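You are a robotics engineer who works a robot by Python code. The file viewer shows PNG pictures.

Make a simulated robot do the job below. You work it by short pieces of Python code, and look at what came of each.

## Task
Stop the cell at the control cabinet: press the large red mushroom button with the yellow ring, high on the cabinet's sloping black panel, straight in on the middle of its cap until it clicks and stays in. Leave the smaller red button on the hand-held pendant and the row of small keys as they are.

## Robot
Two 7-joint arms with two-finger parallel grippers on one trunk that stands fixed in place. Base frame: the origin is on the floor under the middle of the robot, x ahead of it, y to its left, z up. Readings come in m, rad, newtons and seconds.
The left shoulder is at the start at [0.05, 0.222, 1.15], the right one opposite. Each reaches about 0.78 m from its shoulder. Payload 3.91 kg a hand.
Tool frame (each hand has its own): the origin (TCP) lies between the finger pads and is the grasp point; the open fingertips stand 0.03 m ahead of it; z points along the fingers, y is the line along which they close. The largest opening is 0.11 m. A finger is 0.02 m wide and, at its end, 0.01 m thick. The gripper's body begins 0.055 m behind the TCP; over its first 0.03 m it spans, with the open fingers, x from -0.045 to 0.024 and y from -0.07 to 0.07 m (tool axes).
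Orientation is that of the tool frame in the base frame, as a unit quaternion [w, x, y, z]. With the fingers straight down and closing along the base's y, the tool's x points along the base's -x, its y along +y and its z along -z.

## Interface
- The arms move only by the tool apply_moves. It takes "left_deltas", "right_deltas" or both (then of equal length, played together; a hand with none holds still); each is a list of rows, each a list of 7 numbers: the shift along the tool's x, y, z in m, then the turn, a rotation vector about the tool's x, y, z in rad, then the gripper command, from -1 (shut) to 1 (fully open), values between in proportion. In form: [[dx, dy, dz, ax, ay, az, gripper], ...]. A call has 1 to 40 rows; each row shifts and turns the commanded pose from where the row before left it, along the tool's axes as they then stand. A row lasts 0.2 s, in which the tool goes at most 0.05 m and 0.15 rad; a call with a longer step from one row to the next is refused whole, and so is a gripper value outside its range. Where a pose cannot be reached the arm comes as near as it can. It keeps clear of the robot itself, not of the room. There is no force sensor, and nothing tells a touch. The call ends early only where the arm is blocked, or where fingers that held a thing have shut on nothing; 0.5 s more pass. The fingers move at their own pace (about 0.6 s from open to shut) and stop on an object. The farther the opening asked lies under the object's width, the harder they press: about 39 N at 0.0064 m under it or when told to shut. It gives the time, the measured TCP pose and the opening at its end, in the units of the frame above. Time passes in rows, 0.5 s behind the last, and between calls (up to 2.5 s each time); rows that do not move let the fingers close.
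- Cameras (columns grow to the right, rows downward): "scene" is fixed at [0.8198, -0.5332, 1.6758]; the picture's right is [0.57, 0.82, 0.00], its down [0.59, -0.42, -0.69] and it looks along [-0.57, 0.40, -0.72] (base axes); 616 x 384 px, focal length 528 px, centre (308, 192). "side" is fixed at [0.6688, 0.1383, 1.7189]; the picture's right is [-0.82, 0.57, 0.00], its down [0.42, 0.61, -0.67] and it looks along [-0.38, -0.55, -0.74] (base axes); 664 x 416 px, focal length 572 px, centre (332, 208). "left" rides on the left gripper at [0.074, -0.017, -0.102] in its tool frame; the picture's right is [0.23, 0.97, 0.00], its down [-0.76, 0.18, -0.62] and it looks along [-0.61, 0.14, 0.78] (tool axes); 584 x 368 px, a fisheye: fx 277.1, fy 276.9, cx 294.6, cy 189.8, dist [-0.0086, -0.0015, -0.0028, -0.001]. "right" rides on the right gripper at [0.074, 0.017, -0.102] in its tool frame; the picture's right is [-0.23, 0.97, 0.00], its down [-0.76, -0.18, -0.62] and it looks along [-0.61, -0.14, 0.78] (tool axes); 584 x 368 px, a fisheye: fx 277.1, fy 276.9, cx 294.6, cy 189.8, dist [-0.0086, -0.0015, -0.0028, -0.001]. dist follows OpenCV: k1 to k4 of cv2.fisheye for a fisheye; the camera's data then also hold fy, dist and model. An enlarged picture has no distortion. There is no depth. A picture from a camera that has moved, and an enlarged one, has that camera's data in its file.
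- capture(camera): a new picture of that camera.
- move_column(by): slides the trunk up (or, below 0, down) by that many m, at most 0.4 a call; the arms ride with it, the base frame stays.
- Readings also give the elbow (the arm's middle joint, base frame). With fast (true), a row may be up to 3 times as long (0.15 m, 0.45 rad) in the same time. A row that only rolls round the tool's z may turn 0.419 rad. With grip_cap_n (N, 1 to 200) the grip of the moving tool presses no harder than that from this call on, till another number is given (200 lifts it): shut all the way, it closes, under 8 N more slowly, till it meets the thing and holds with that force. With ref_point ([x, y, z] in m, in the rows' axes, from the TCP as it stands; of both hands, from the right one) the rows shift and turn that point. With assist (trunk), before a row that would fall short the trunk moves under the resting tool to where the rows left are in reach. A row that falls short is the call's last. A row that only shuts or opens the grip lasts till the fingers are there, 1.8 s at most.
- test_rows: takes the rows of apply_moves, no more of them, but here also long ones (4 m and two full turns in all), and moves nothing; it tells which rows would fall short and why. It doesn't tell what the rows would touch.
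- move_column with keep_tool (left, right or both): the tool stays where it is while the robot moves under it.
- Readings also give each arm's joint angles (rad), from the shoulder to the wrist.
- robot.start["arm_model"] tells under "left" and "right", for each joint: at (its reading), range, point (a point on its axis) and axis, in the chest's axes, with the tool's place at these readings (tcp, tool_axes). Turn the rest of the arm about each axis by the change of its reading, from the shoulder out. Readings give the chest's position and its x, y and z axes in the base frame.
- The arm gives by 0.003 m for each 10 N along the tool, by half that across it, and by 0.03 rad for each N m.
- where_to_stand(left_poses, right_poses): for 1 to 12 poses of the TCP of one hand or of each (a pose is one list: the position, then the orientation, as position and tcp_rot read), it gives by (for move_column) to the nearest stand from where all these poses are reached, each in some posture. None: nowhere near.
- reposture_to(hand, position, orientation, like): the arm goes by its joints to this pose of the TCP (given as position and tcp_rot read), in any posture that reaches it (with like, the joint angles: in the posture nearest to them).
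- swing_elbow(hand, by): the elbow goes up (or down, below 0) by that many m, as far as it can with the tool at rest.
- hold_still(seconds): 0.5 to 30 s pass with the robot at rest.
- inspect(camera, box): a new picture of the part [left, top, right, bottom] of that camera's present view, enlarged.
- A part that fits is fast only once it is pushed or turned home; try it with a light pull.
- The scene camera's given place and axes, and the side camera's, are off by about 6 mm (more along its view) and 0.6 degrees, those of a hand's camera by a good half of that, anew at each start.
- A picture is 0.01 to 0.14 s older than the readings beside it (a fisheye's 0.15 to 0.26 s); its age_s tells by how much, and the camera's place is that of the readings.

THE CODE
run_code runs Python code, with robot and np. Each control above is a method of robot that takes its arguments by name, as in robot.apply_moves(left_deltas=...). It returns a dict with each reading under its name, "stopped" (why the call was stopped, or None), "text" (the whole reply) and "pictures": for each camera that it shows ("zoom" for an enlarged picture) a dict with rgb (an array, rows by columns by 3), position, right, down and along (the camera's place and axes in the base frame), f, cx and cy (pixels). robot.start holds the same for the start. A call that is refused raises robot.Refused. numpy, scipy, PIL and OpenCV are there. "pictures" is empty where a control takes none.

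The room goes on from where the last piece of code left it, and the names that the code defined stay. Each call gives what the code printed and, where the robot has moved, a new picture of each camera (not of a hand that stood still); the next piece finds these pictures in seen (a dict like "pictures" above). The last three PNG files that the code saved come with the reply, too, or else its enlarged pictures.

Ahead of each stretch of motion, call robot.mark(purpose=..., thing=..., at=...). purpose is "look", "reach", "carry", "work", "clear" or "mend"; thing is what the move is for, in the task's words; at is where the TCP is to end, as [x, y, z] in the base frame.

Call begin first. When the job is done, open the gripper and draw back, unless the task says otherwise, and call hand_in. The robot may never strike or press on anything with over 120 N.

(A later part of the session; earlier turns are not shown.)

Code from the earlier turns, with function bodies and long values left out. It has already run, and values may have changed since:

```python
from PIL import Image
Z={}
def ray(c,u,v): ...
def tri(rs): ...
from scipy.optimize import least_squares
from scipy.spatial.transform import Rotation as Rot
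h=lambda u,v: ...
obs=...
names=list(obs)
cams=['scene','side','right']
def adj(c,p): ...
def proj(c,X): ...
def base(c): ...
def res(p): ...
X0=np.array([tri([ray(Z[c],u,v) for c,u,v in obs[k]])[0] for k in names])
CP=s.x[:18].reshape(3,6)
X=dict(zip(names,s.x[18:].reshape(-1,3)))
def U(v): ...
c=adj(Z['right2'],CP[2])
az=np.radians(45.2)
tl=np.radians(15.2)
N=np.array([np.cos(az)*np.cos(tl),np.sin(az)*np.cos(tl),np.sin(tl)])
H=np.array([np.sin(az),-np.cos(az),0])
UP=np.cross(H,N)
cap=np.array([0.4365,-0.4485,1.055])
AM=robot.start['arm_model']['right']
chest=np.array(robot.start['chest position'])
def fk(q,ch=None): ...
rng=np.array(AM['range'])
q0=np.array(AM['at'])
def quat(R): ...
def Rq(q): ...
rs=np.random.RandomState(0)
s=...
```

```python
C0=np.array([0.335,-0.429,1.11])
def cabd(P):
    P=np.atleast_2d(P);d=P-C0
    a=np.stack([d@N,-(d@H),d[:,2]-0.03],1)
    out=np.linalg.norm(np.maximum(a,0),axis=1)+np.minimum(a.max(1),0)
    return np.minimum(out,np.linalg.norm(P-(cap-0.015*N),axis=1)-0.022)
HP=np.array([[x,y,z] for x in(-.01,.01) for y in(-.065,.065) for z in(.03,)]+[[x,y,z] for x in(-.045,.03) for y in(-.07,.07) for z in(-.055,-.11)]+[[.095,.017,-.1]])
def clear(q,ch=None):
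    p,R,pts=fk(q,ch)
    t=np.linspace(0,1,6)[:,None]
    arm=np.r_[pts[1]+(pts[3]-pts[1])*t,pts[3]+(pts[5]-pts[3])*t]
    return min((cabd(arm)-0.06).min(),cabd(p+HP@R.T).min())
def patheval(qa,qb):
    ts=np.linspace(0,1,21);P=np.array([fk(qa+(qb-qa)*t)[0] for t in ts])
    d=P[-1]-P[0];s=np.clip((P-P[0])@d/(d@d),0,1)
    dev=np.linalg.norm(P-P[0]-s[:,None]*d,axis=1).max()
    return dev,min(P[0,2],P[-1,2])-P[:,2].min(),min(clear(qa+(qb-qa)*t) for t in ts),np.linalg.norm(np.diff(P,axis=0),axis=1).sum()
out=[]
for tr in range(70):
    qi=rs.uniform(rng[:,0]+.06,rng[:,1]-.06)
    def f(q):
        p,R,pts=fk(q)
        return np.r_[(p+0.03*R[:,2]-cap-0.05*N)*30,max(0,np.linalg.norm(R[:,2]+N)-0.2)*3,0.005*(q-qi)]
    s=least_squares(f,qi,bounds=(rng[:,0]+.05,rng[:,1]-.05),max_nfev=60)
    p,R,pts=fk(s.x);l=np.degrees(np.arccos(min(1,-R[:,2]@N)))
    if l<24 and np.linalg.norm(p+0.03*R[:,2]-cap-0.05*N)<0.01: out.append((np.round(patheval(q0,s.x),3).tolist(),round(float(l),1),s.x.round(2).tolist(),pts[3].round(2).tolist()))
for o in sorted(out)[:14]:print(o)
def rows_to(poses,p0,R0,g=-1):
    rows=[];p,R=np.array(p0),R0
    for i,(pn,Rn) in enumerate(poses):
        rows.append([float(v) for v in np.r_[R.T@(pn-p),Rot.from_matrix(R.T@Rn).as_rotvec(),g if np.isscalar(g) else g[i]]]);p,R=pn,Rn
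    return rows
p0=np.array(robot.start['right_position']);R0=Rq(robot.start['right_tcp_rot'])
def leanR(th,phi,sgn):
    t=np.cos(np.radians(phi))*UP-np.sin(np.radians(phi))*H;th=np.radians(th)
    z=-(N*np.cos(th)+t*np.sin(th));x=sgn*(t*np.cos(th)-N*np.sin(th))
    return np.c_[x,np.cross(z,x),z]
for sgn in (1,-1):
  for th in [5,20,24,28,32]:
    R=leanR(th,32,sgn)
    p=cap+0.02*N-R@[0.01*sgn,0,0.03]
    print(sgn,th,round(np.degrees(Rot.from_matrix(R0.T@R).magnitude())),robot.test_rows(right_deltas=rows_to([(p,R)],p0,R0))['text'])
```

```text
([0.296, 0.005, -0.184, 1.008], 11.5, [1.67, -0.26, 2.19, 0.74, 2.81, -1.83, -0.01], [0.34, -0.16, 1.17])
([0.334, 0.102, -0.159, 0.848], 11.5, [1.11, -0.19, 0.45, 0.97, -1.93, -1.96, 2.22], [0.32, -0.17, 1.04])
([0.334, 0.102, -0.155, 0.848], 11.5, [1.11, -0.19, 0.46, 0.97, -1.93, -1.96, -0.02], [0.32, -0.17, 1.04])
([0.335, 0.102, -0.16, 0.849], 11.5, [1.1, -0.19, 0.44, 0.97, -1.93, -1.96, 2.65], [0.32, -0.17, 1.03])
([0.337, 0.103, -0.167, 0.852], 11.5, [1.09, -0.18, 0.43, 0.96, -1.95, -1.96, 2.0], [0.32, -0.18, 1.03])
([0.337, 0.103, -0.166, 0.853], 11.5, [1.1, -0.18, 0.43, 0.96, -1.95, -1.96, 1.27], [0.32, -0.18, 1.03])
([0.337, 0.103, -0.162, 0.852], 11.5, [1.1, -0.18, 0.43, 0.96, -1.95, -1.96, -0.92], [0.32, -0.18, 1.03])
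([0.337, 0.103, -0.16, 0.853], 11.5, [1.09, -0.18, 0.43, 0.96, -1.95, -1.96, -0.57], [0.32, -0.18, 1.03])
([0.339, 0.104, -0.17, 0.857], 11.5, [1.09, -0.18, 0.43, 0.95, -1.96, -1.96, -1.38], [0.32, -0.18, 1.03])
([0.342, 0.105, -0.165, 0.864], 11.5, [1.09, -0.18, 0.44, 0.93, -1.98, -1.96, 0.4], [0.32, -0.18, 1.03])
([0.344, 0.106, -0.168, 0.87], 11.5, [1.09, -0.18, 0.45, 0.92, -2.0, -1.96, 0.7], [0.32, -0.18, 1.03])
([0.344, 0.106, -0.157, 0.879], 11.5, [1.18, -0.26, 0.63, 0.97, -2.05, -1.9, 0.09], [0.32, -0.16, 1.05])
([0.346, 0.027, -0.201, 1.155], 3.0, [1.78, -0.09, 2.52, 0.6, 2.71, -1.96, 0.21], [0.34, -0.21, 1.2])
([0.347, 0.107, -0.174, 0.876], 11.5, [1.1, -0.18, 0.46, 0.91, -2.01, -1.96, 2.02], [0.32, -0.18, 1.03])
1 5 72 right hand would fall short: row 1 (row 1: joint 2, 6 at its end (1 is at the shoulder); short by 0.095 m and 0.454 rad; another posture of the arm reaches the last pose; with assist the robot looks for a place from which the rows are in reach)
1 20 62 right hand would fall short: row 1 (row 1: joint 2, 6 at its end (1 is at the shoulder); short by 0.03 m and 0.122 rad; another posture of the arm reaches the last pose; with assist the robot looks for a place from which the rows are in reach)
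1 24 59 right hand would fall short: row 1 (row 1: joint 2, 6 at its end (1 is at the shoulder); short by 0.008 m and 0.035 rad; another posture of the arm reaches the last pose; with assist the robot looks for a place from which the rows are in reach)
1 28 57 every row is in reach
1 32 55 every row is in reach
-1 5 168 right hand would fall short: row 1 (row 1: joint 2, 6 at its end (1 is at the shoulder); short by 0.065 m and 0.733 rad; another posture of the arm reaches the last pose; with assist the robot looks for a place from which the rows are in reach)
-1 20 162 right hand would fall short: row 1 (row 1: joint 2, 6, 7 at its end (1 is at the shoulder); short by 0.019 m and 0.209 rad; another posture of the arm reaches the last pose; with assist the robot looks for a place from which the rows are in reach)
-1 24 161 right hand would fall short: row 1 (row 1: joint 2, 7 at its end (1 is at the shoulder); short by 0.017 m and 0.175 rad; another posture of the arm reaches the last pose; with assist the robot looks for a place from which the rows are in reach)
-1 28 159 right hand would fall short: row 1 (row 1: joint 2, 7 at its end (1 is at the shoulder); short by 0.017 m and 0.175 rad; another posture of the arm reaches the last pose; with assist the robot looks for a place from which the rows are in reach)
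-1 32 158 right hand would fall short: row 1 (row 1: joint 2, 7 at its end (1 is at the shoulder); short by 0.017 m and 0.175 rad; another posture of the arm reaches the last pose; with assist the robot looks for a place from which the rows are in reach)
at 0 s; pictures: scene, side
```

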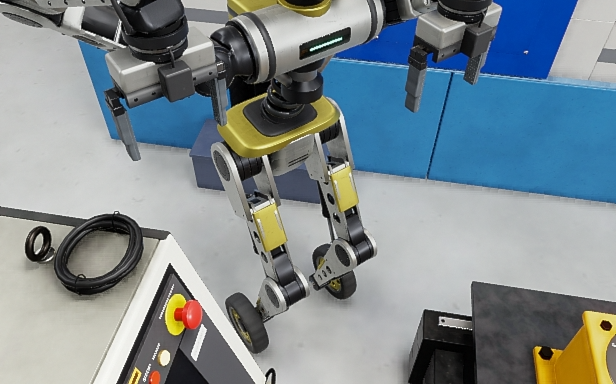

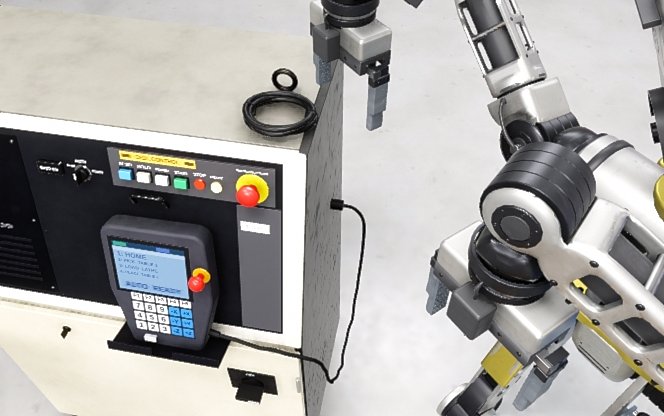

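```python
import cv2
pL=np.array(robot.start['left_position']);RL=Rq(robot.start['left_tcp_rot'])
fid=[('f1',0,h(414,692),p0,R0,(-1,-1)),('f1',0,h(975,463),p0,R0,(-1,1)),('f1',0,h(927,413),p0,R0,(1,1)),
('f2',1,h(397,419),p0,R0,(-1,-1)),('f2',1,h(479,389),p0,R0,(1,-1)),('f2',1,h(749,741),p0,R0,(-1,1)),
('f3',0,h(771,421),pL,RL,(1,1)),('f3',0,h(851,471),pL,RL,(-1,1)),('f3',0,h(391,689),pL,RL,(-1,-1)),
('right2',2,h(279,548),p0,R0,(1,-1)),('right2',2,h(357,685),p0,R0,(-1,-1))]
def res2(p):
    cp=p[:18].reshape(3,6);r=list(res(p))
    for c,i,uv,pp,RR,(sx,sy) in fid:
        r+=list((proj(adj(Z[c],cp[i]),pp+RR@[0.01*sx,0.055*sy,0.03])-uv)/2.0)
    return np.array(r)
x0=np.r_[np.zeros(18),X0.ravel()]
print((res2(x0)[-22:]*2).round(1))
s=least_squares(res2,x0,loss='soft_l1')
print((s.fun[-22:]*2).round(1),s.cost)
CP=s.x[:18].reshape(3,6);X=dict(zip(names,s.x[18:].reshape(-1,3)));print(CP.round(4))
print('ring',X['ring'],'down',U(X['wBR']-X['wTR']),U(X['lpBR']-X['lpTR']),X['wTR'])
CA={k:adj(Z[k],CP[i]) for i,k in enumerate(cams)}
def circ(c,r,n=90):
    a=np.linspace(0,2*np.pi,n)[:,None];return c+r*(np.cos(a)*H+np.sin(a)*UP)
def redmask(rgb):
    a=rgb.astype(int);return (a[...,0]>90)&(a[...,0]>1.9*a[...,1])&(a[...,0]>1.7*a[...,2])
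def yelmask(rgb):
    a=rgb.astype(int);return (a[...,0]>120)&(a[...,1]>110)&(a[...,2]<0.5*a[...,1])
def comp(m,uv):
    n,l=cv2.connectedComponents(m.astype(np.uint8));ys,xs=np.nonzero(m);j=np.argmin((xs-uv[0])**2+(ys-uv[1])**2)
    ys,xs=np.nonzero(l==l[ys[j],xs[j]]);return np.c_[xs,ys]+0.5
ang=np.linspace(0,2*np.pi,48,endpoint=False);D=np.c_[np.cos(ang),np.sin(ang)]
sup={}
for k,uvr,uvy in [('scene',(300,190),(230,190)),('side',(280,215),(340,150)),('right',(290,310),(270,180))]:
    ax=U(proj(CA[k],X['ring']+0.03*N)-proj(CA[k],X['ring']))
    sup[k]=((comp(redmask(Z[k]['rgb']),uvr)@D.T).max(0),(comp(yelmask(Z[k]['rgb']),uvy)@D.T).max(0),D@ax)
def capmodel(p):
    c=p[:3];return np.r_[circ(c+p[5]*N,p[4]),circ(c+p[6]*N,p[4]),circ(c+p[7]*N,p[8])]
def rf(p):
    r=[]
    for k in cams:
        sr,sy,da=sup[k]
        r+=list(((proj(CA[k],capmodel(p))@D.T).max(0)-sr)[da>-0.3])
        r+=list(((proj(CA[k],circ(p[:3],p[3]))@D.T).max(0)-sy)[da<0.3])
    return np.array(r)
s=least_squares(rf,np.r_[X['ring'],0.03,0.02,0.02,0.026,0.032,0.01],loss='soft_l1');BM=s.x
print(BM.round(4),np.abs(s.fun).mean())
ims=[]
for k in cams:
    im=Z[k]['rgb'].copy()
    for u,v in proj(CA[k],np.r_[capmodel(BM),circ(BM[:3],BM[3])]):cv2.circle(im,(int(u),int(v)),0,(0,255,255),-1)
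    u,v=proj(CA[k],BM[:3]+BM[7]*N);cv2.circle(im,(int(u),int(v)),2,(0,0,255),-1)
    Image.fromarray(im).save(f'o_{k}.png')
print('cap top',BM[:3]+BM[7]*N)
```

```text
[ -3.7   7.  -10.3   7.9 -11.1   5.8 -16.1  14.6 -13.3  11.9 -18.4  10.
 -12.7  -4.2 -11.1  -2.6  -9.6  -1.5  14.9 -11.9  14.7  -7.6]
[ 2.4 -0.6 -3.   2.7 -3.6  0.4 -0.2  0.3  2.9 -2.4 -2.  -2.7 -0.9 -1.
  0.7  0.9  1.3 -0.   0.8 -1.9  1.2  0.6] 26.57997155101012
[[-0.0017 -0.0017 -0.0016  0.0053 -0.0035  0.0064]
 [ 0.001  -0.003  -0.0017  0.0055 -0.0026  0.006 ]
 [-0.0017  0.005   0.0006 -0.0021  0.001  -0.0021]]
ring [ 0.4158887  -0.46667251  1.04684595] down [ 0.18805164  0.19256758 -0.96309621] [ 0.18308459  0.18263109 -0.96598443] [ 0.33510957 -0.42714779  1.10737559]
[ 0.4156 -0.4667  1.0467  0.0269  0.0185  0.0206  0.0269  0.0308  0.0142] 0.6523360274836836
cap top [ 0.43657112 -0.44564093  1.05481344]
at 0 s; pictures: o_scene.png, o_side.png, o_right.png
```

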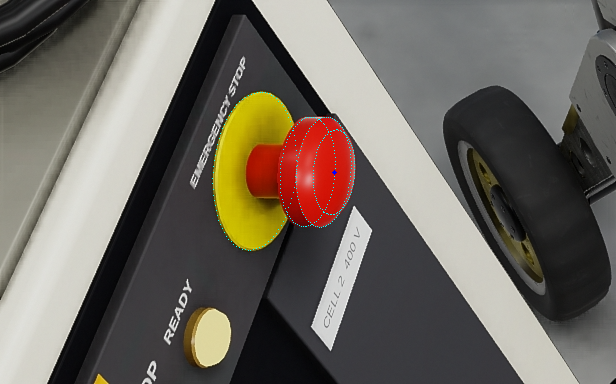

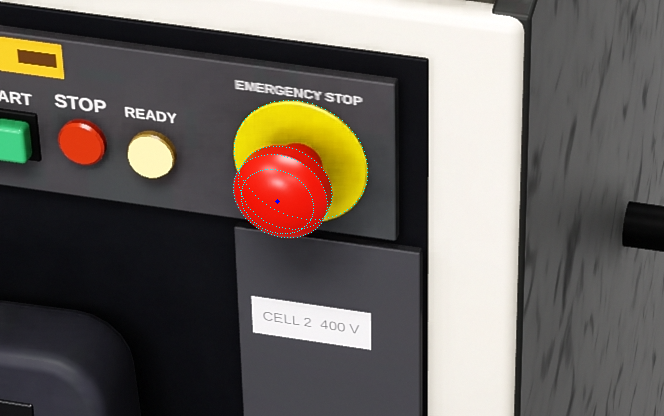

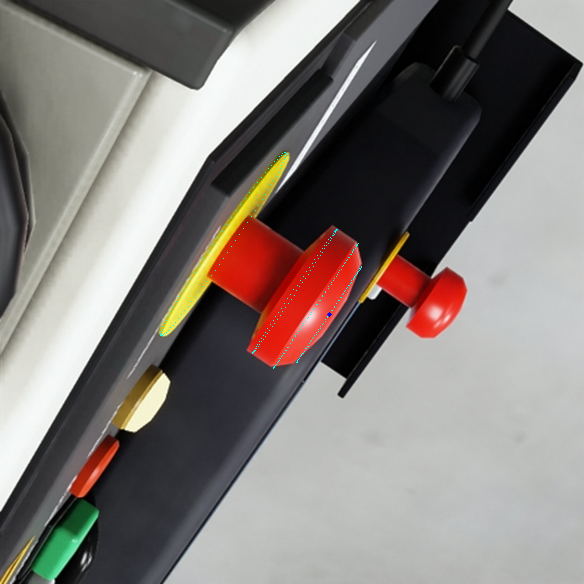

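```python
cap=BM[:3]+0.0325*N
EDGE=np.array([0.009,0,0.03])
for so in [0.025,0.005]:
  for phi in [24,30,36,42]:
    for th in range(20,32):
        R=leanR(th,phi,1);p=cap+so*N-R@EDGE
        if 'every row' in robot.test_rows(right_deltas=rows_to([(p,R)],p0,R0))['text']:
            print(so,phi,th);break
R1=leanR(28,32,1);e0=p0+R0@EDGE;e1=cap+0.025*N
ctrl=e1+0.035*N+0.05*UP-0.02*H
rv=Rot.from_matrix(R0.T@R1).as_rotvec()
n=13;poses=[]
for i in range(1,n+1):
    t=i/n;u=t*t*(3-2*t)
    e=(1-u)**2*e0+2*u*(1-u)*ctrl+u*u*e1;R=R0@Rot.from_rotvec(rv*u).as_matrix()
    poses.append((e-R@EDGE,R))
g=[max(-1,1-2*(i+1)/6) for i in range(n)]
rows1=rows_to(poses,p0,R0,g)
q=q0.copy()
for (p,R),r,gg in zip(poses,rows1,g):
    hp=HP.copy();hp[:4,1]=np.sign(hp[:4,1])*(0.01+0.055*(gg+1)/2)
    qp=q.copy()
    def f(q):
        pp,RR,_=fk(q);return np.r_[(pp-p)*10,Rot.from_matrix(RR.T@R).as_rotvec(),0.02*(q-qp)]
    q=least_squares(f,q,bounds=(rng[:,0]+.01,rng[:,1]-.01)).x
    print(p.round(3),round(np.linalg.norm(r[:3]),3),round(np.linalg.norm(r[3:6]),3),round(cabd(p+hp@R.T).min(),3),round(clear(q),3),q.round(2))
print(robot.test_rows(right_deltas=rows1)['text'])
```

```text
0.025 24 27
0.025 30 27
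0.025 36 27
0.025 42 27
0.005 24 23
0.005 30 23
0.005 36 23
0.005 42 23
[ 0.303 -0.374  1.254] 0.007 0.017 0.087 0.085 [ 0.13  2.26  0.34  1.7   2.35 -1.88  0.32]
[ 0.318 -0.375  1.244] 0.019 0.046 0.081 0.078 [ 0.05  2.29  0.35  1.68  2.32 -1.85  0.29]
[ 0.341 -0.377  1.228] 0.027 0.071 0.07 0.067 [-0.06  2.34  0.37  1.65  2.29 -1.81  0.25]
[ 0.367 -0.38   1.209] 0.032 0.09 0.064 0.057 [-0.19  2.4   0.38  1.6   2.25 -1.78  0.19]
[ 0.394 -0.382  1.189] 0.034 0.103 0.066 0.052 [-0.33  2.47  0.39  1.53  2.21 -1.75  0.14]
[ 0.418 -0.386  1.167] 0.033 0.111 0.072 0.052 [-0.46  2.54  0.4   1.46  2.17 -1.73  0.09]
[ 0.438 -0.389  1.146] 0.029 0.114 0.062 0.058 [-0.61  2.56  0.48  1.39  2.06 -1.78  0.07]
[ 0.454 -0.393  1.126] 0.025 0.111 0.048 0.064 [-0.75  2.56  0.58  1.34  1.93 -1.84  0.06]
[ 0.464 -0.396  1.109] 0.02 0.103 0.036 0.06 [-0.86  2.56  0.67  1.3   1.81 -1.9   0.04]
[ 0.469 -0.4    1.095] 0.016 0.09 0.028 0.057 [-0.95  2.56  0.73  1.28  1.7  -1.94  0.02]
[ 0.472 -0.402  1.084] 0.011 0.071 0.023 0.056 [-1.01  2.56  0.77  1.28  1.63 -1.98  0.  ]
[ 0.472 -0.404  1.077] 0.007 0.046 0.02 0.055 [-1.05  2.56  0.79  1.28  1.58 -2.   -0.  ]
[ 0.472 -0.405  1.075] 0.002 0.017 0.019 0.054 [-1.06  2.56  0.79  1.28  1.57 -2.   -0.01]
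every row is in reach
at 0 s; pictures: scene, side
```

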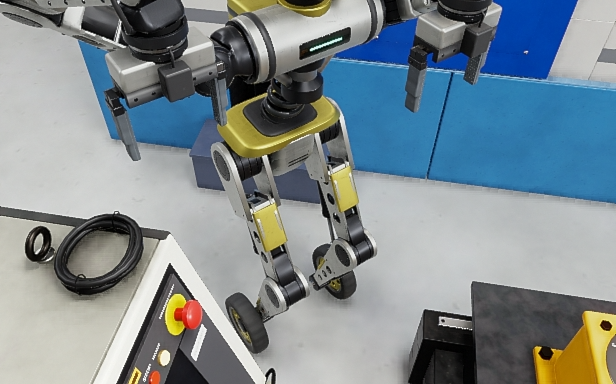

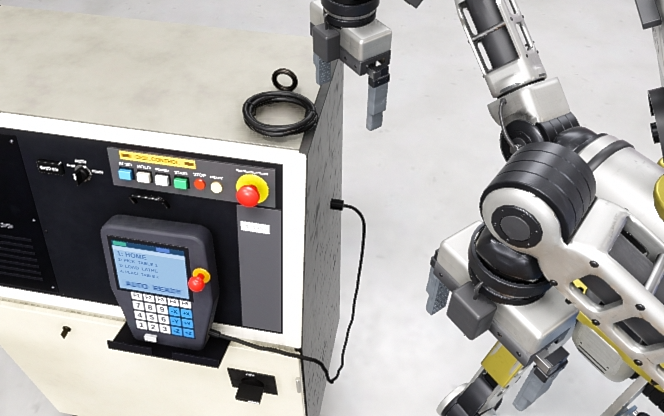

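```python
robot.mark(purpose='reach',thing='large red mushroom button with the yellow ring',at=[float(v) for v in poses[-1][0]])
r1=robot.apply_moves(right_deltas=rows1);print(r1['text'])
pc,Rc=poses[-1]
p1=np.array(r1['right_position']);Rm1=Rq(r1['right_tcp_rot'])
B=np.c_[H,UP,N]
print('edge rel cap (H,UP,N)',(p1+Rm1@EDGE-cap)@B,Rot.from_matrix(Rc.T@Rm1).as_rotvec())
Z['scene_b']=robot.inspect(camera='scene',box=[150,270,270,350])['pictures']['zoom']
Z['side_b']=robot.inspect(camera='side',box=[200,150,320,250])['pictures']['zoom']
Z['right_b']=robot.inspect(camera='right',box=[230,60,370,200])['pictures']['zoom']
for k in ['scene_b','side_b','right_b']:
    v=Z[k];im=Image.fromarray(v['rgb']); im.resize((im.width*2,im.height*2),Image.LANCZOS).save(f'z_{k}.png')
```

```text
t: 3.0
left_position: [0.4031, -0.0041, 1.2401]
left_tcp_rot: [0.0, -0.001, 1.0, 0.0]
left_grip_width: 0.1102
left_joint angles: [2.091, 0.108, -1.328, 1.206, -1.152, 2.004, -1.885]
left_elbow: [0.3073, 0.2347, 1.3038]
right_position: [0.4716, -0.4056, 1.0763]
right_tcp_rot: [-0.272, -0.181, 0.88, -0.346]
right_grip_width: 0.0
right_joint angles: [-1.045, 2.56, 0.771, 1.283, 1.578, -1.995, -0.01]
right_elbow: [0.2785, -0.3718, 1.265]
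right joints allow a turn about the tool's z of: [2.967, -2.967]
trunk travel left (down, up): [-0.392, 0.09]
chest position: [-0.0007, 0.0003, 1.1504]
chest axes: [[1.0, 0.0, 0.0], [0.0, 1.0, -0.0001], [0.0, 0.0001, 1.0]]
edge rel cap (H,UP,N) [-0.00013329  0.00173885  0.02440379] [ 0.00066075  0.00404822 -0.0028761 ]
at 3 s; pictures: scene, right, side, z_scene_b.png, z_side_b.png, z_right_b.png
```

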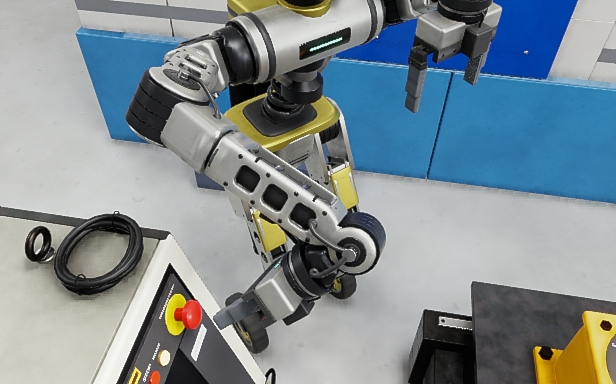

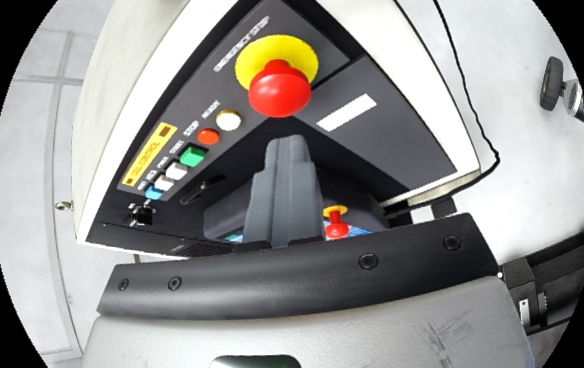

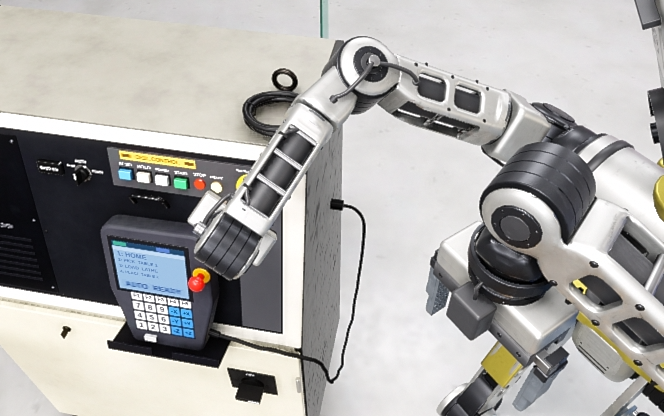

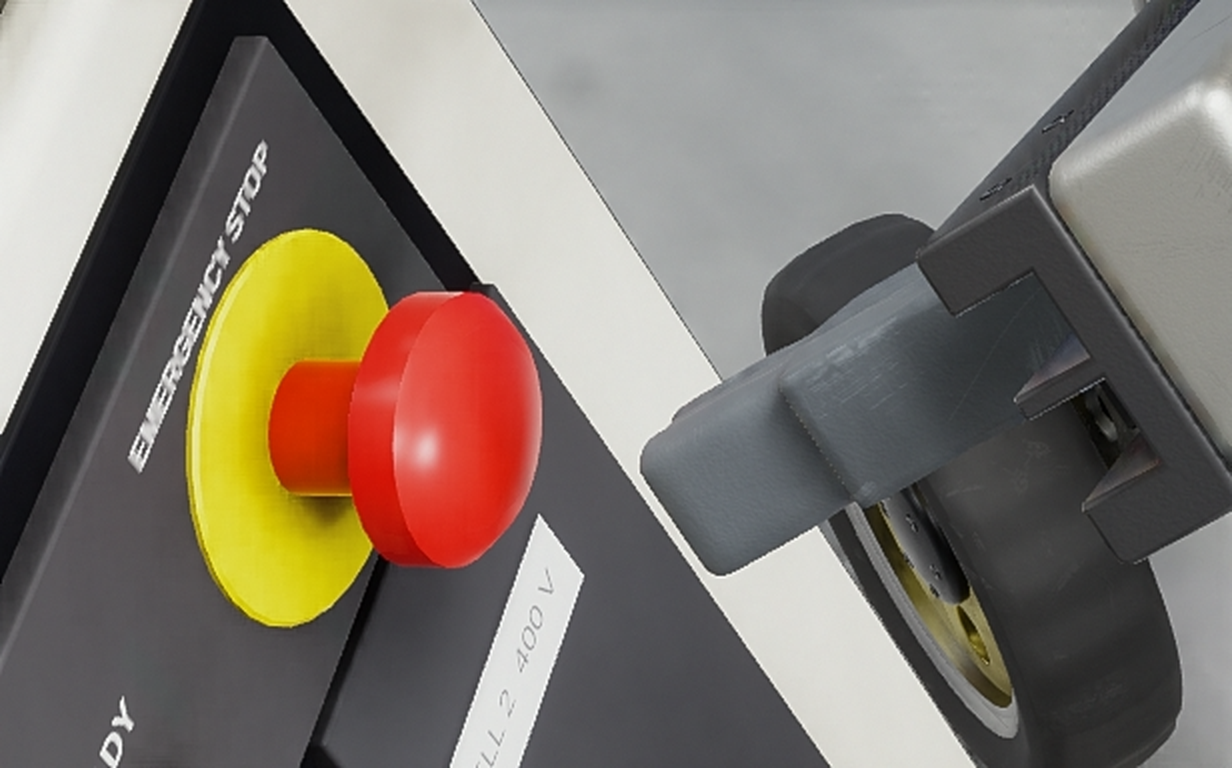

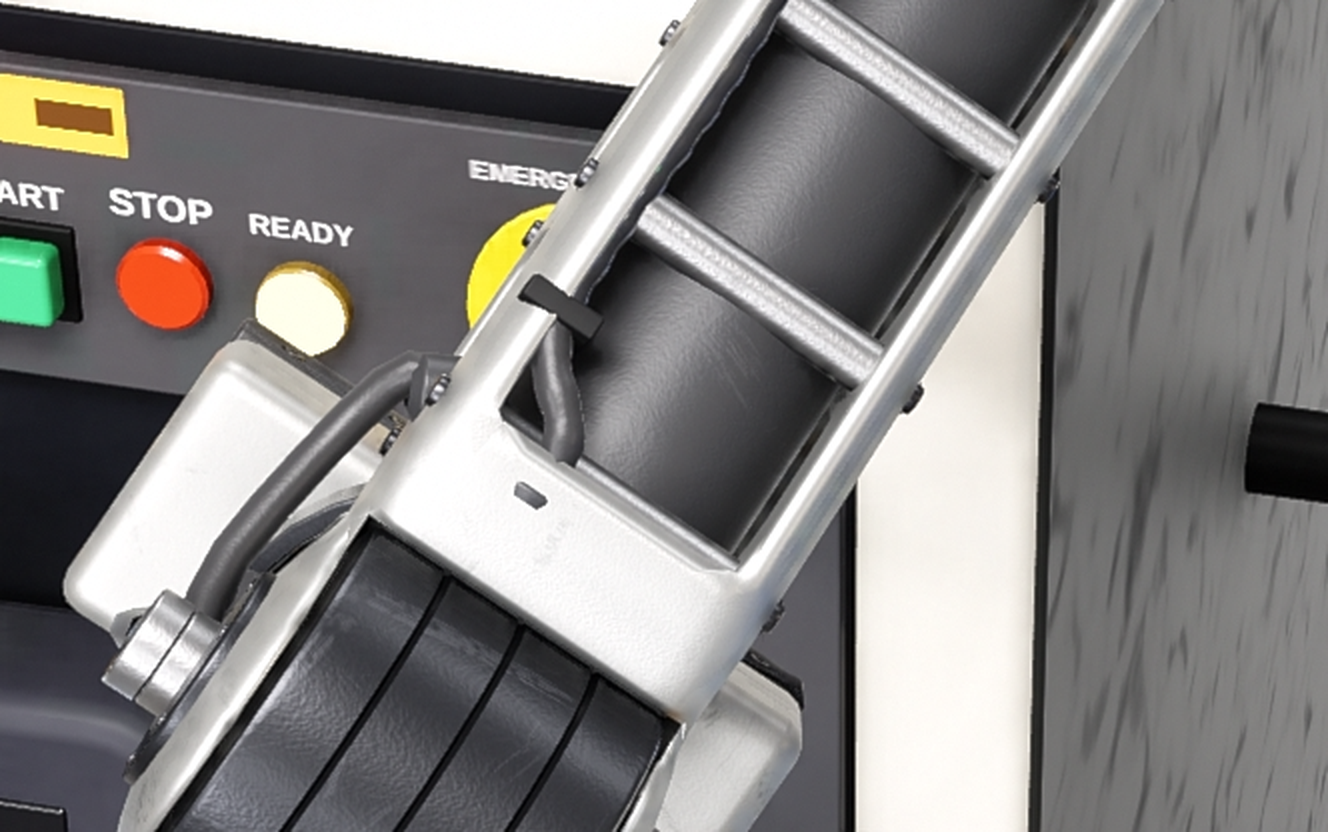

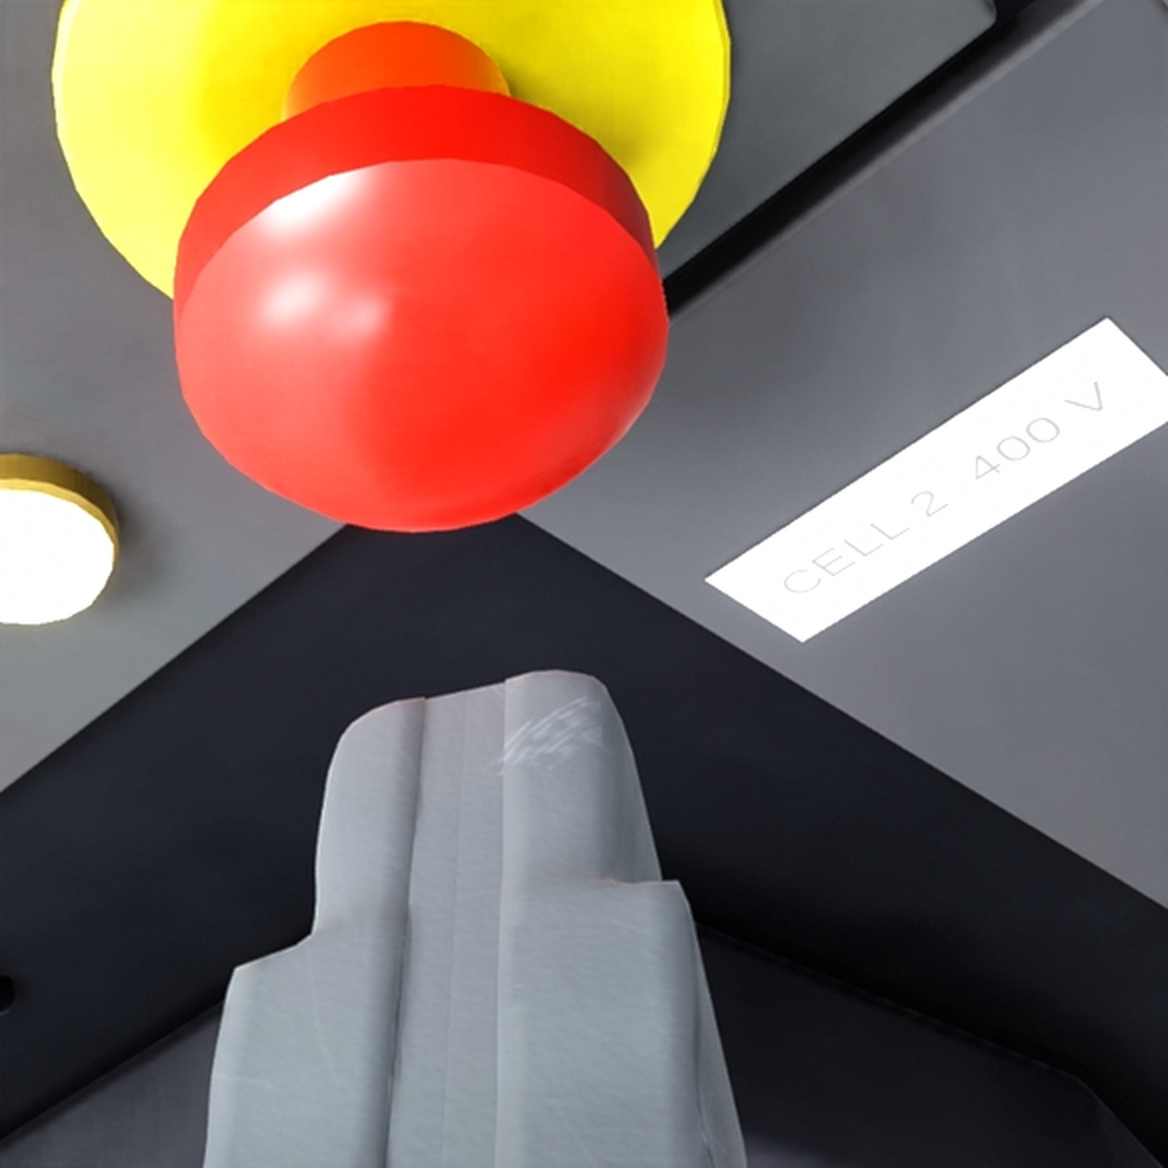

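```python
def handadj(c,Rm):
    T=Rm@R0.T
    return adj(c,np.r_[T@CP[2,:3],T@CP[2,3:]])
cb={'scene_b':adj(Z['scene_b'],CP[0]),'right_b':handadj(Z['right_b'],Rm1)}
for k,c in cb.items():
    im=cv2.resize(Z[k]['rgb'],None,fx=2,fy=2,interpolation=cv2.INTER_CUBIC)
    for u,v in proj(c,np.r_[capmodel(BM),circ(BM[:3],BM[3])])*2:cv2.circle(im,(int(u),int(v)),1,(0,255,255),-1)
    u,v=proj(c,cap)*2;cv2.circle(im,(int(u),int(v)),5,(0,0,255),-1)
    tip=np.array([[.01,.01,.03],[.01,-.01,.03],[-.01,-.01,.03],[-.01,.01,.03]])@Rm1.T+p1
    cv2.polylines(im,[(proj(c,tip)*2).astype(np.int32)],True,(0,255,0),1)
    for d in np.arange(0,0.026,0.005):
        u,v=proj(c,p1+Rm1@EDGE-d*N)*2;cv2.circle(im,(int(u),int(v)),3,(0,255,0),-1)
    Image.fromarray(im).save(f'o_{k}.png')
```

```text
at 3 s; pictures: o_scene_b.png, o_right_b.png
```

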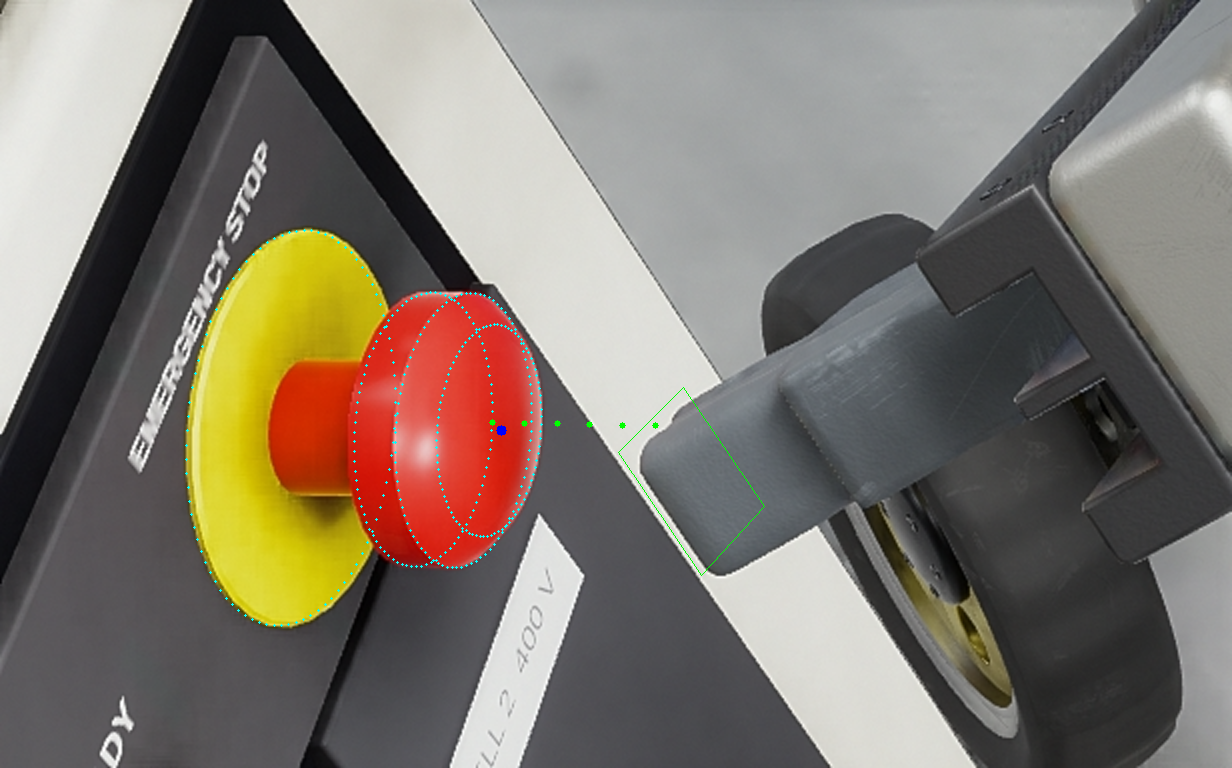

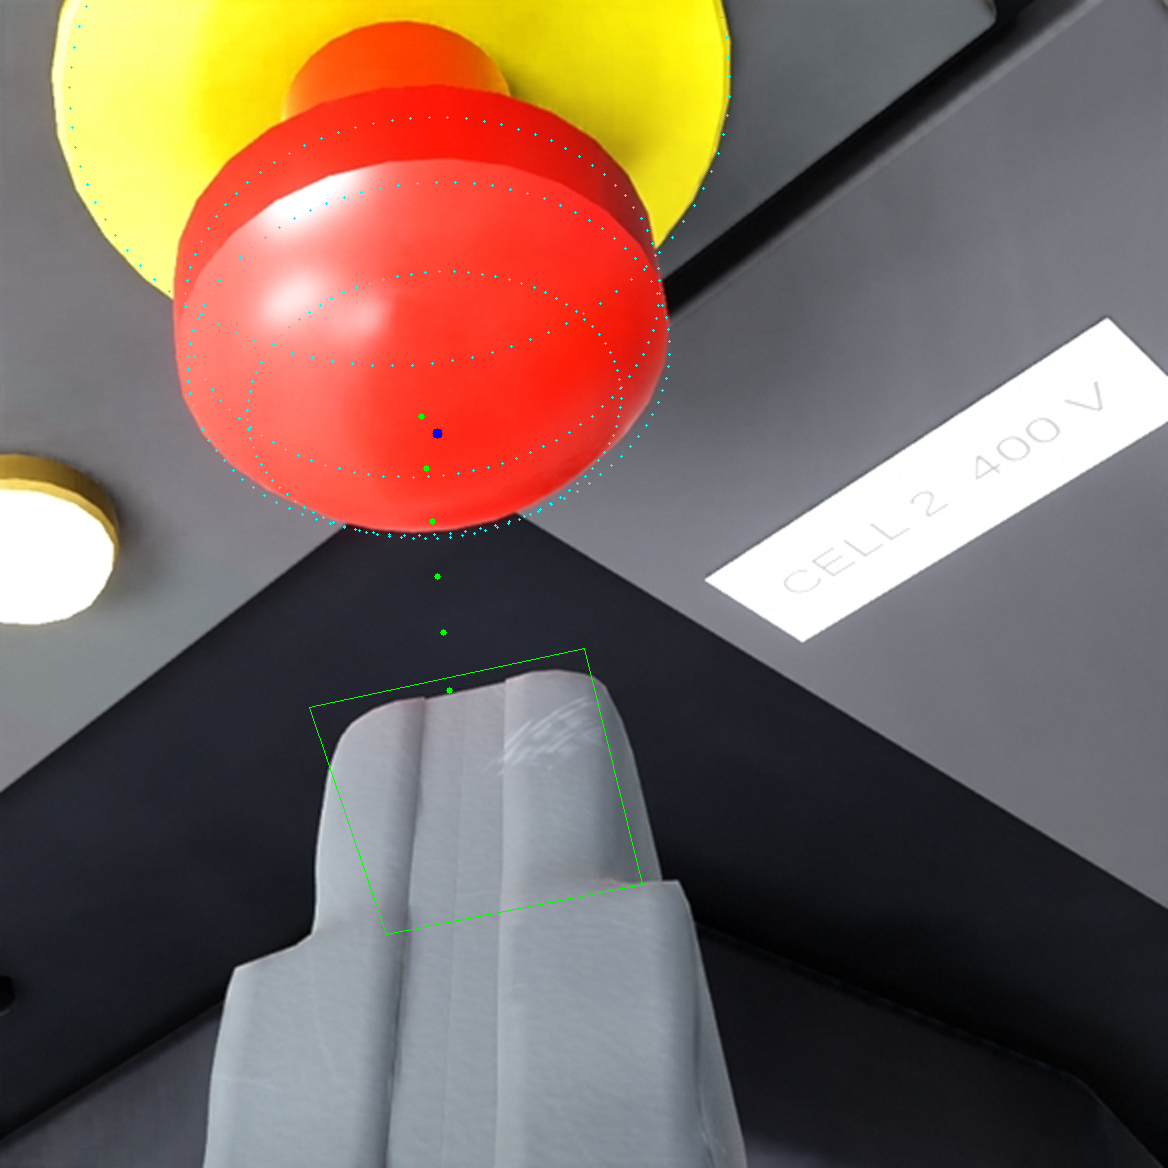

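```python
T=np.cos(np.radians(32))*UP-np.sin(np.radians(32))*H;S=np.cross(T,N)
print('S.H',S@H)
S=S*np.sign(S@H)
aim=cap+0.003*T+0.0012*S
def ppose(d,th=23):
    R=leanR(th,32,1);return (aim+d*N+0.08*min(d,0)*T-R@EDGE,R)
poses2=[ppose(0.019,26.6),ppose(0.012,24.8),ppose(0.005)]+[ppose(d) for d in (0.001,-0.002,-0.005,-0.008,-0.011,-0.014)]
rows2=rows_to(poses2,pc,Rc)
t=robot.test_rows(right_deltas=rows2)['text'];print(t)
def look(tag,r):
    p=np.array(r['right_position']);R=Rq(r['right_tcp_rot'])
    print('edge rel cap (H,UP,N)',((p+R@EDGE-cap)@B).round(4),'cmd',((pc+Rc@EDGE-cap)@B).round(4),Rot.from_matrix(Rc.T@R).as_rotvec().round(3))
    Z['scene_'+tag]=robot.inspect(camera='scene',box=[150,270,270,350])['pictures']['zoom']
    Z['right_'+tag]=robot.inspect(camera='right',box=[200,40,380,220])['pictures']['zoom']
    c=adj(Z['scene_'+tag],CP[0])
    for k in ['scene_'+tag,'right_'+tag]:
        im=cv2.resize(Z[k]['rgb'],None,fx=2,fy=2,interpolation=cv2.INTER_CUBIC)
        if k[0]=='s':
            for u,v in proj(c,np.r_[circ(BM[:3]+BM[6]*N,BM[4]),circ(BM[:3],BM[3])])*2:cv2.circle(im,(int(u),int(v)),1,(0,255,255),-1)
        Image.fromarray(im).save(f'z_{k}.png')
if 'every row' in t:
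    robot.mark(purpose='work',thing='large red mushroom button with the yellow ring',at=[float(v) for v in poses2[-1][0]])
    r2=robot.apply_moves(right_deltas=rows2);print(r2['text']);pc,Rc=poses2[-1]
    look('c',r2)
```

```text
S.H -0.848048096156426
every row is in reach
t: 5.1
left_position: [0.4042, -0.0019, 1.2398]
left_tcp_rot: [-0.001, -0.001, 1.0, 0.0]
left_grip_width: 0.1102
left_joint angles: [2.089, 0.11, -1.33, 1.211, -1.154, 2.002, -1.883]
left_elbow: [0.3044, 0.2358, 1.3039]
right_position: [0.4511, -0.4255, 1.0688]
right_tcp_rot: [-0.305, -0.168, 0.868, -0.354]
right_grip_width: 0.0
right_joint angles: [-0.991, 2.552, 0.62, 1.346, 1.635, -1.957, 0.007]
right_elbow: [0.2714, -0.3763, 1.2744]
right joints allow a turn about the tool's z of: [2.967, -2.967]
trunk travel left (down, up): [-0.392, 0.09]
chest position: [0.0008, 0.0024, 1.1509]
chest axes: [[1.0, 0.0001, -0.0012], [-0.0001, 1.0, -0.002], [0.0012, 0.002, 1.0]]
edge rel cap (H,UP,N) [-0.0018  0.0041 -0.0055] cmd [ 0.      0.0022 -0.014 ] [ 0.004 -0.007 -0.003]
at 5 s; pictures: scene, right, side, z_scene_c.png, z_right_c.png
```

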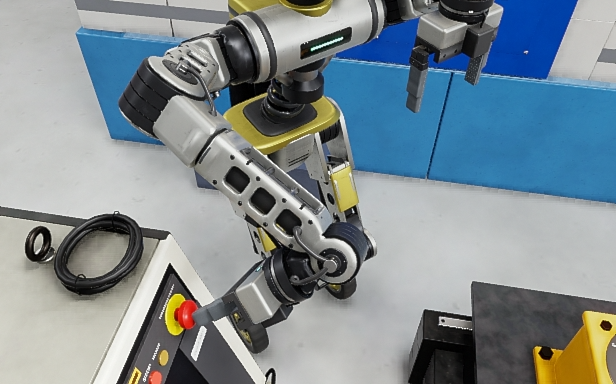

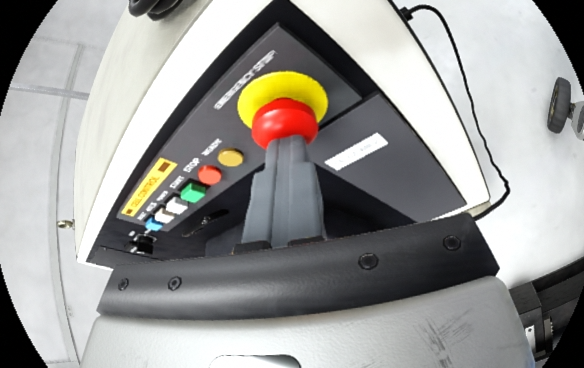

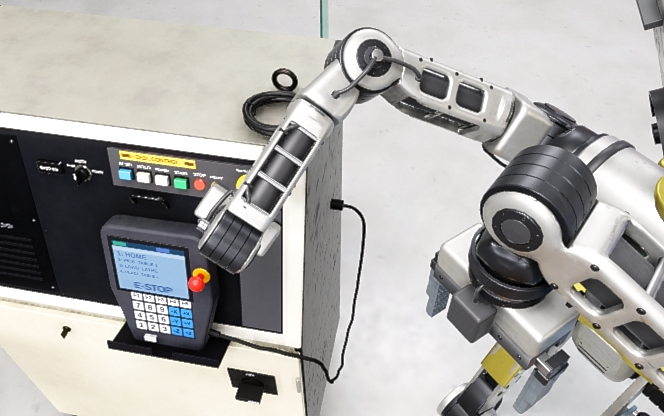

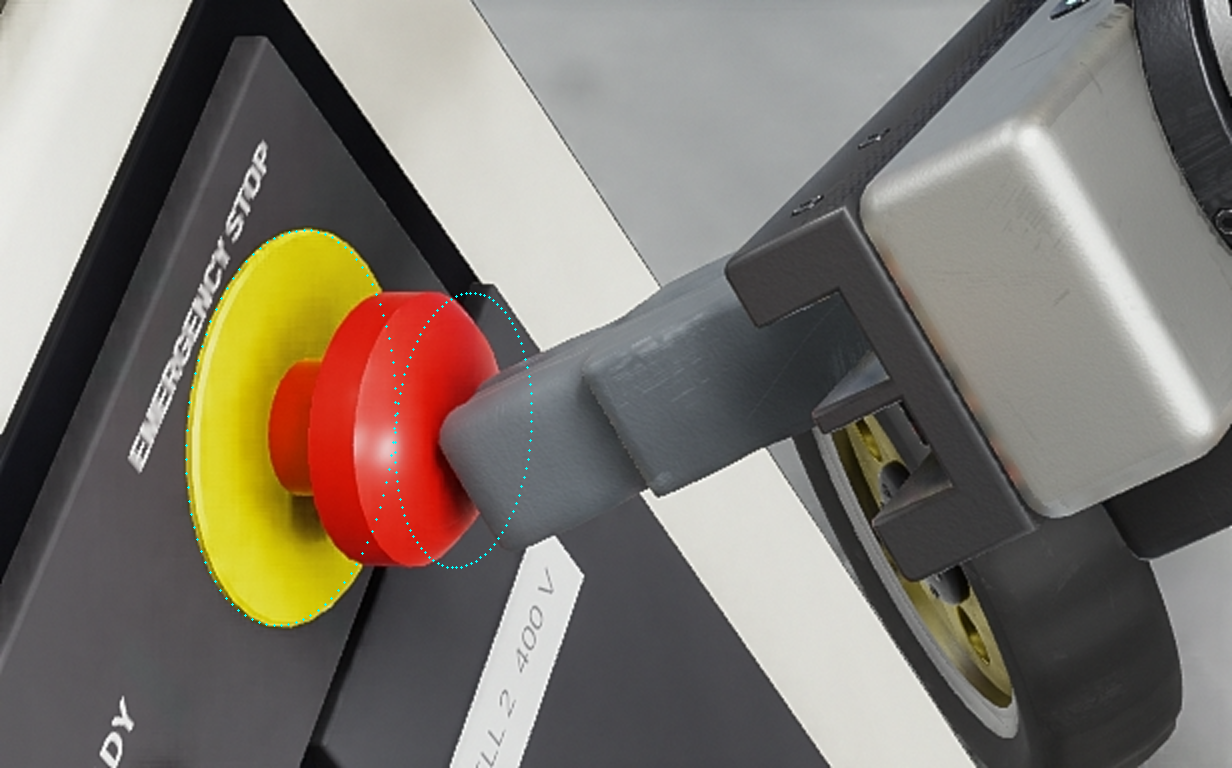

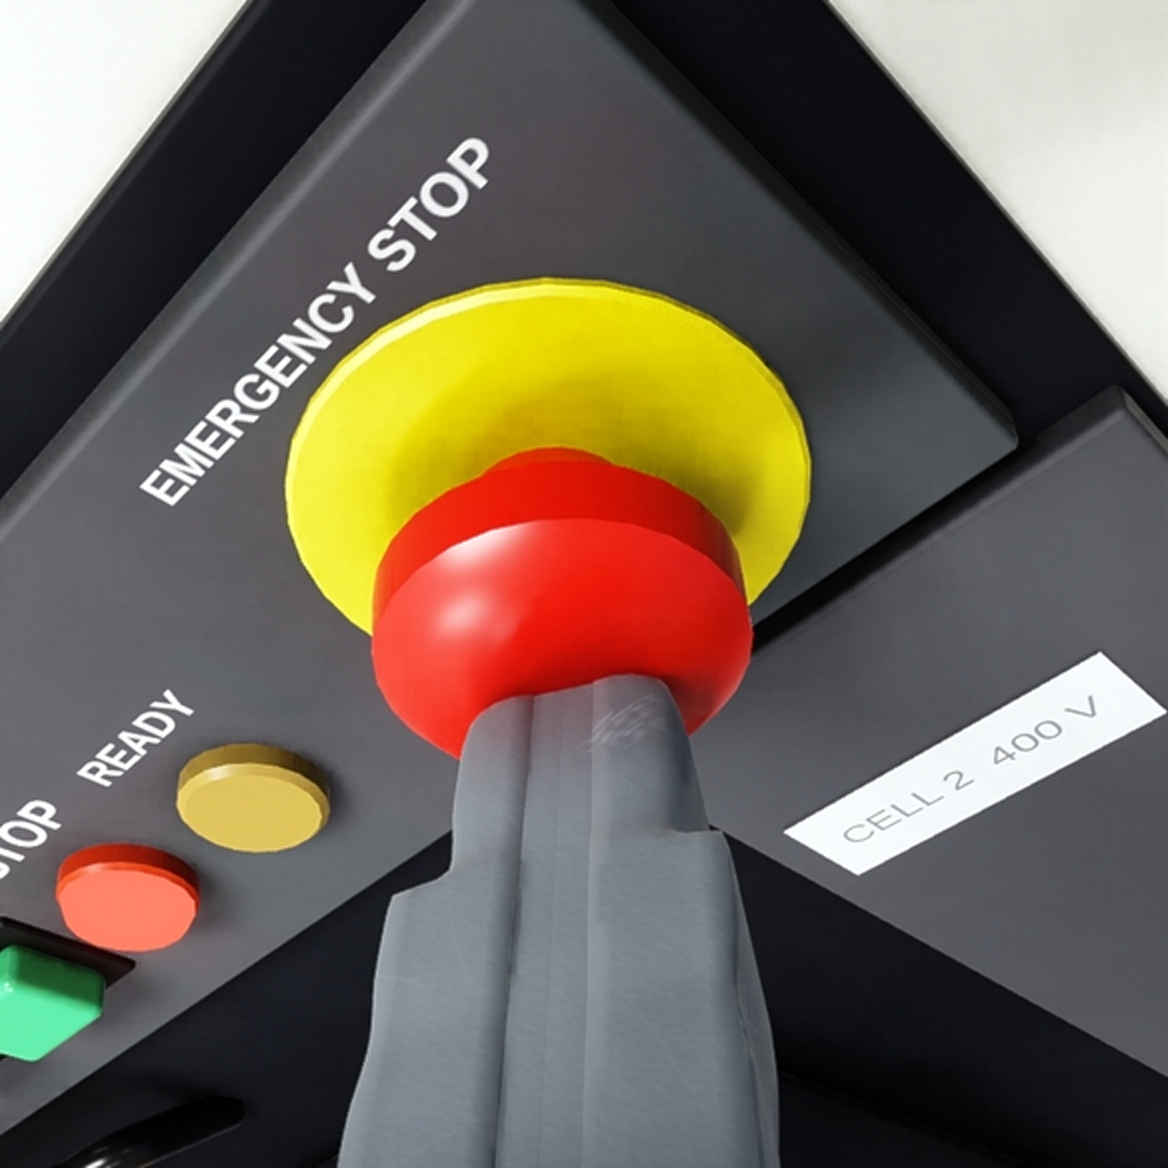

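```python
def rp(d,t,th):
    R=leanR(th,32,1);return (aim+d*N+t*T-R@EDGE,R)
poses3=[ppose(-0.006),ppose(0.005),rp(0.02,0.0,27.5),rp(0.038,0.010,33.5),rp(0.056,0.028,40),rp(0.072,0.05,46.5),rp(0.085,0.072,52),rp(0.094,0.09,56),rp(0.098,0.098,58)]
g3=[-1,-1,-1,-0.6,-0.2,0.2,0.6,1,1]
rows3=rows_to(poses3,pc,Rc,g3)
print([round(cabd(p+HP@R.T).min(),3) for p,R in poses3])
t=robot.test_rows(right_deltas=rows3)['text'];print(t)
if 'every row' in t:
    robot.mark(purpose='clear',thing='large red mushroom button with the yellow ring',at=[float(v) for v in poses3[-1][0]])
    r3=robot.apply_moves(right_deltas=rows3);print(r3['text']);pc,Rc=poses3[-1]
    look('d',r3)
    v=robot.inspect(camera='side',box=[90,130,330,350])['pictures']['zoom']
    Image.fromarray(cv2.resize(v['rgb'],None,fx=2,fy=2,interpolation=cv2.INTER_CUBIC)).save('z_side_d.png')
```

```text
[np.float64(0.039), np.float64(0.045), np.float64(0.051), np.float64(0.062), np.float64(0.078), np.float64(0.098), np.float64(0.118), np.float64(0.135), np.float64(0.142)]
every row is in reach
t: 7.3
left_position: [0.403, -0.0053, 1.2406]
left_tcp_rot: [0.0, -0.001, 1.0, 0.0]
left_grip_width: 0.1102
left_joint angles: [2.089, 0.11, -1.33, 1.211, -1.154, 2.002, -1.883]
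left_elbow: [0.3044, 0.2358, 1.3039]
right_position: [0.4559, -0.3358, 1.1853]
right_tcp_rot: [-0.035, -0.262, 0.921, -0.286]
right_grip_width: 0.1095
right_joint angles: [-0.691, 2.428, 0.962, 1.609, 1.672, -1.885, 0.052]
right_elbow: [0.2085, -0.4044, 1.3264]
right joints allow a turn about the tool's z of: [2.967, -2.967]
trunk travel left (down, up): [-0.392, 0.09]
chest position: [0.0006, 0.0001, 1.1512]
chest axes: [[1.0, 0.0, 0.0], [0.0, 1.0, 0.0001], [0.0, -0.0001, 1.0]]
edge rel cap (H,UP,N) [-0.0529  0.0844  0.0972] cmd [-0.0525  0.0863  0.098 ] [-0.004  0.005  0.002]
at 7 s; pictures: scene, right, side, z_scene_d.png, z_right_d.png, z_side_d.png
```

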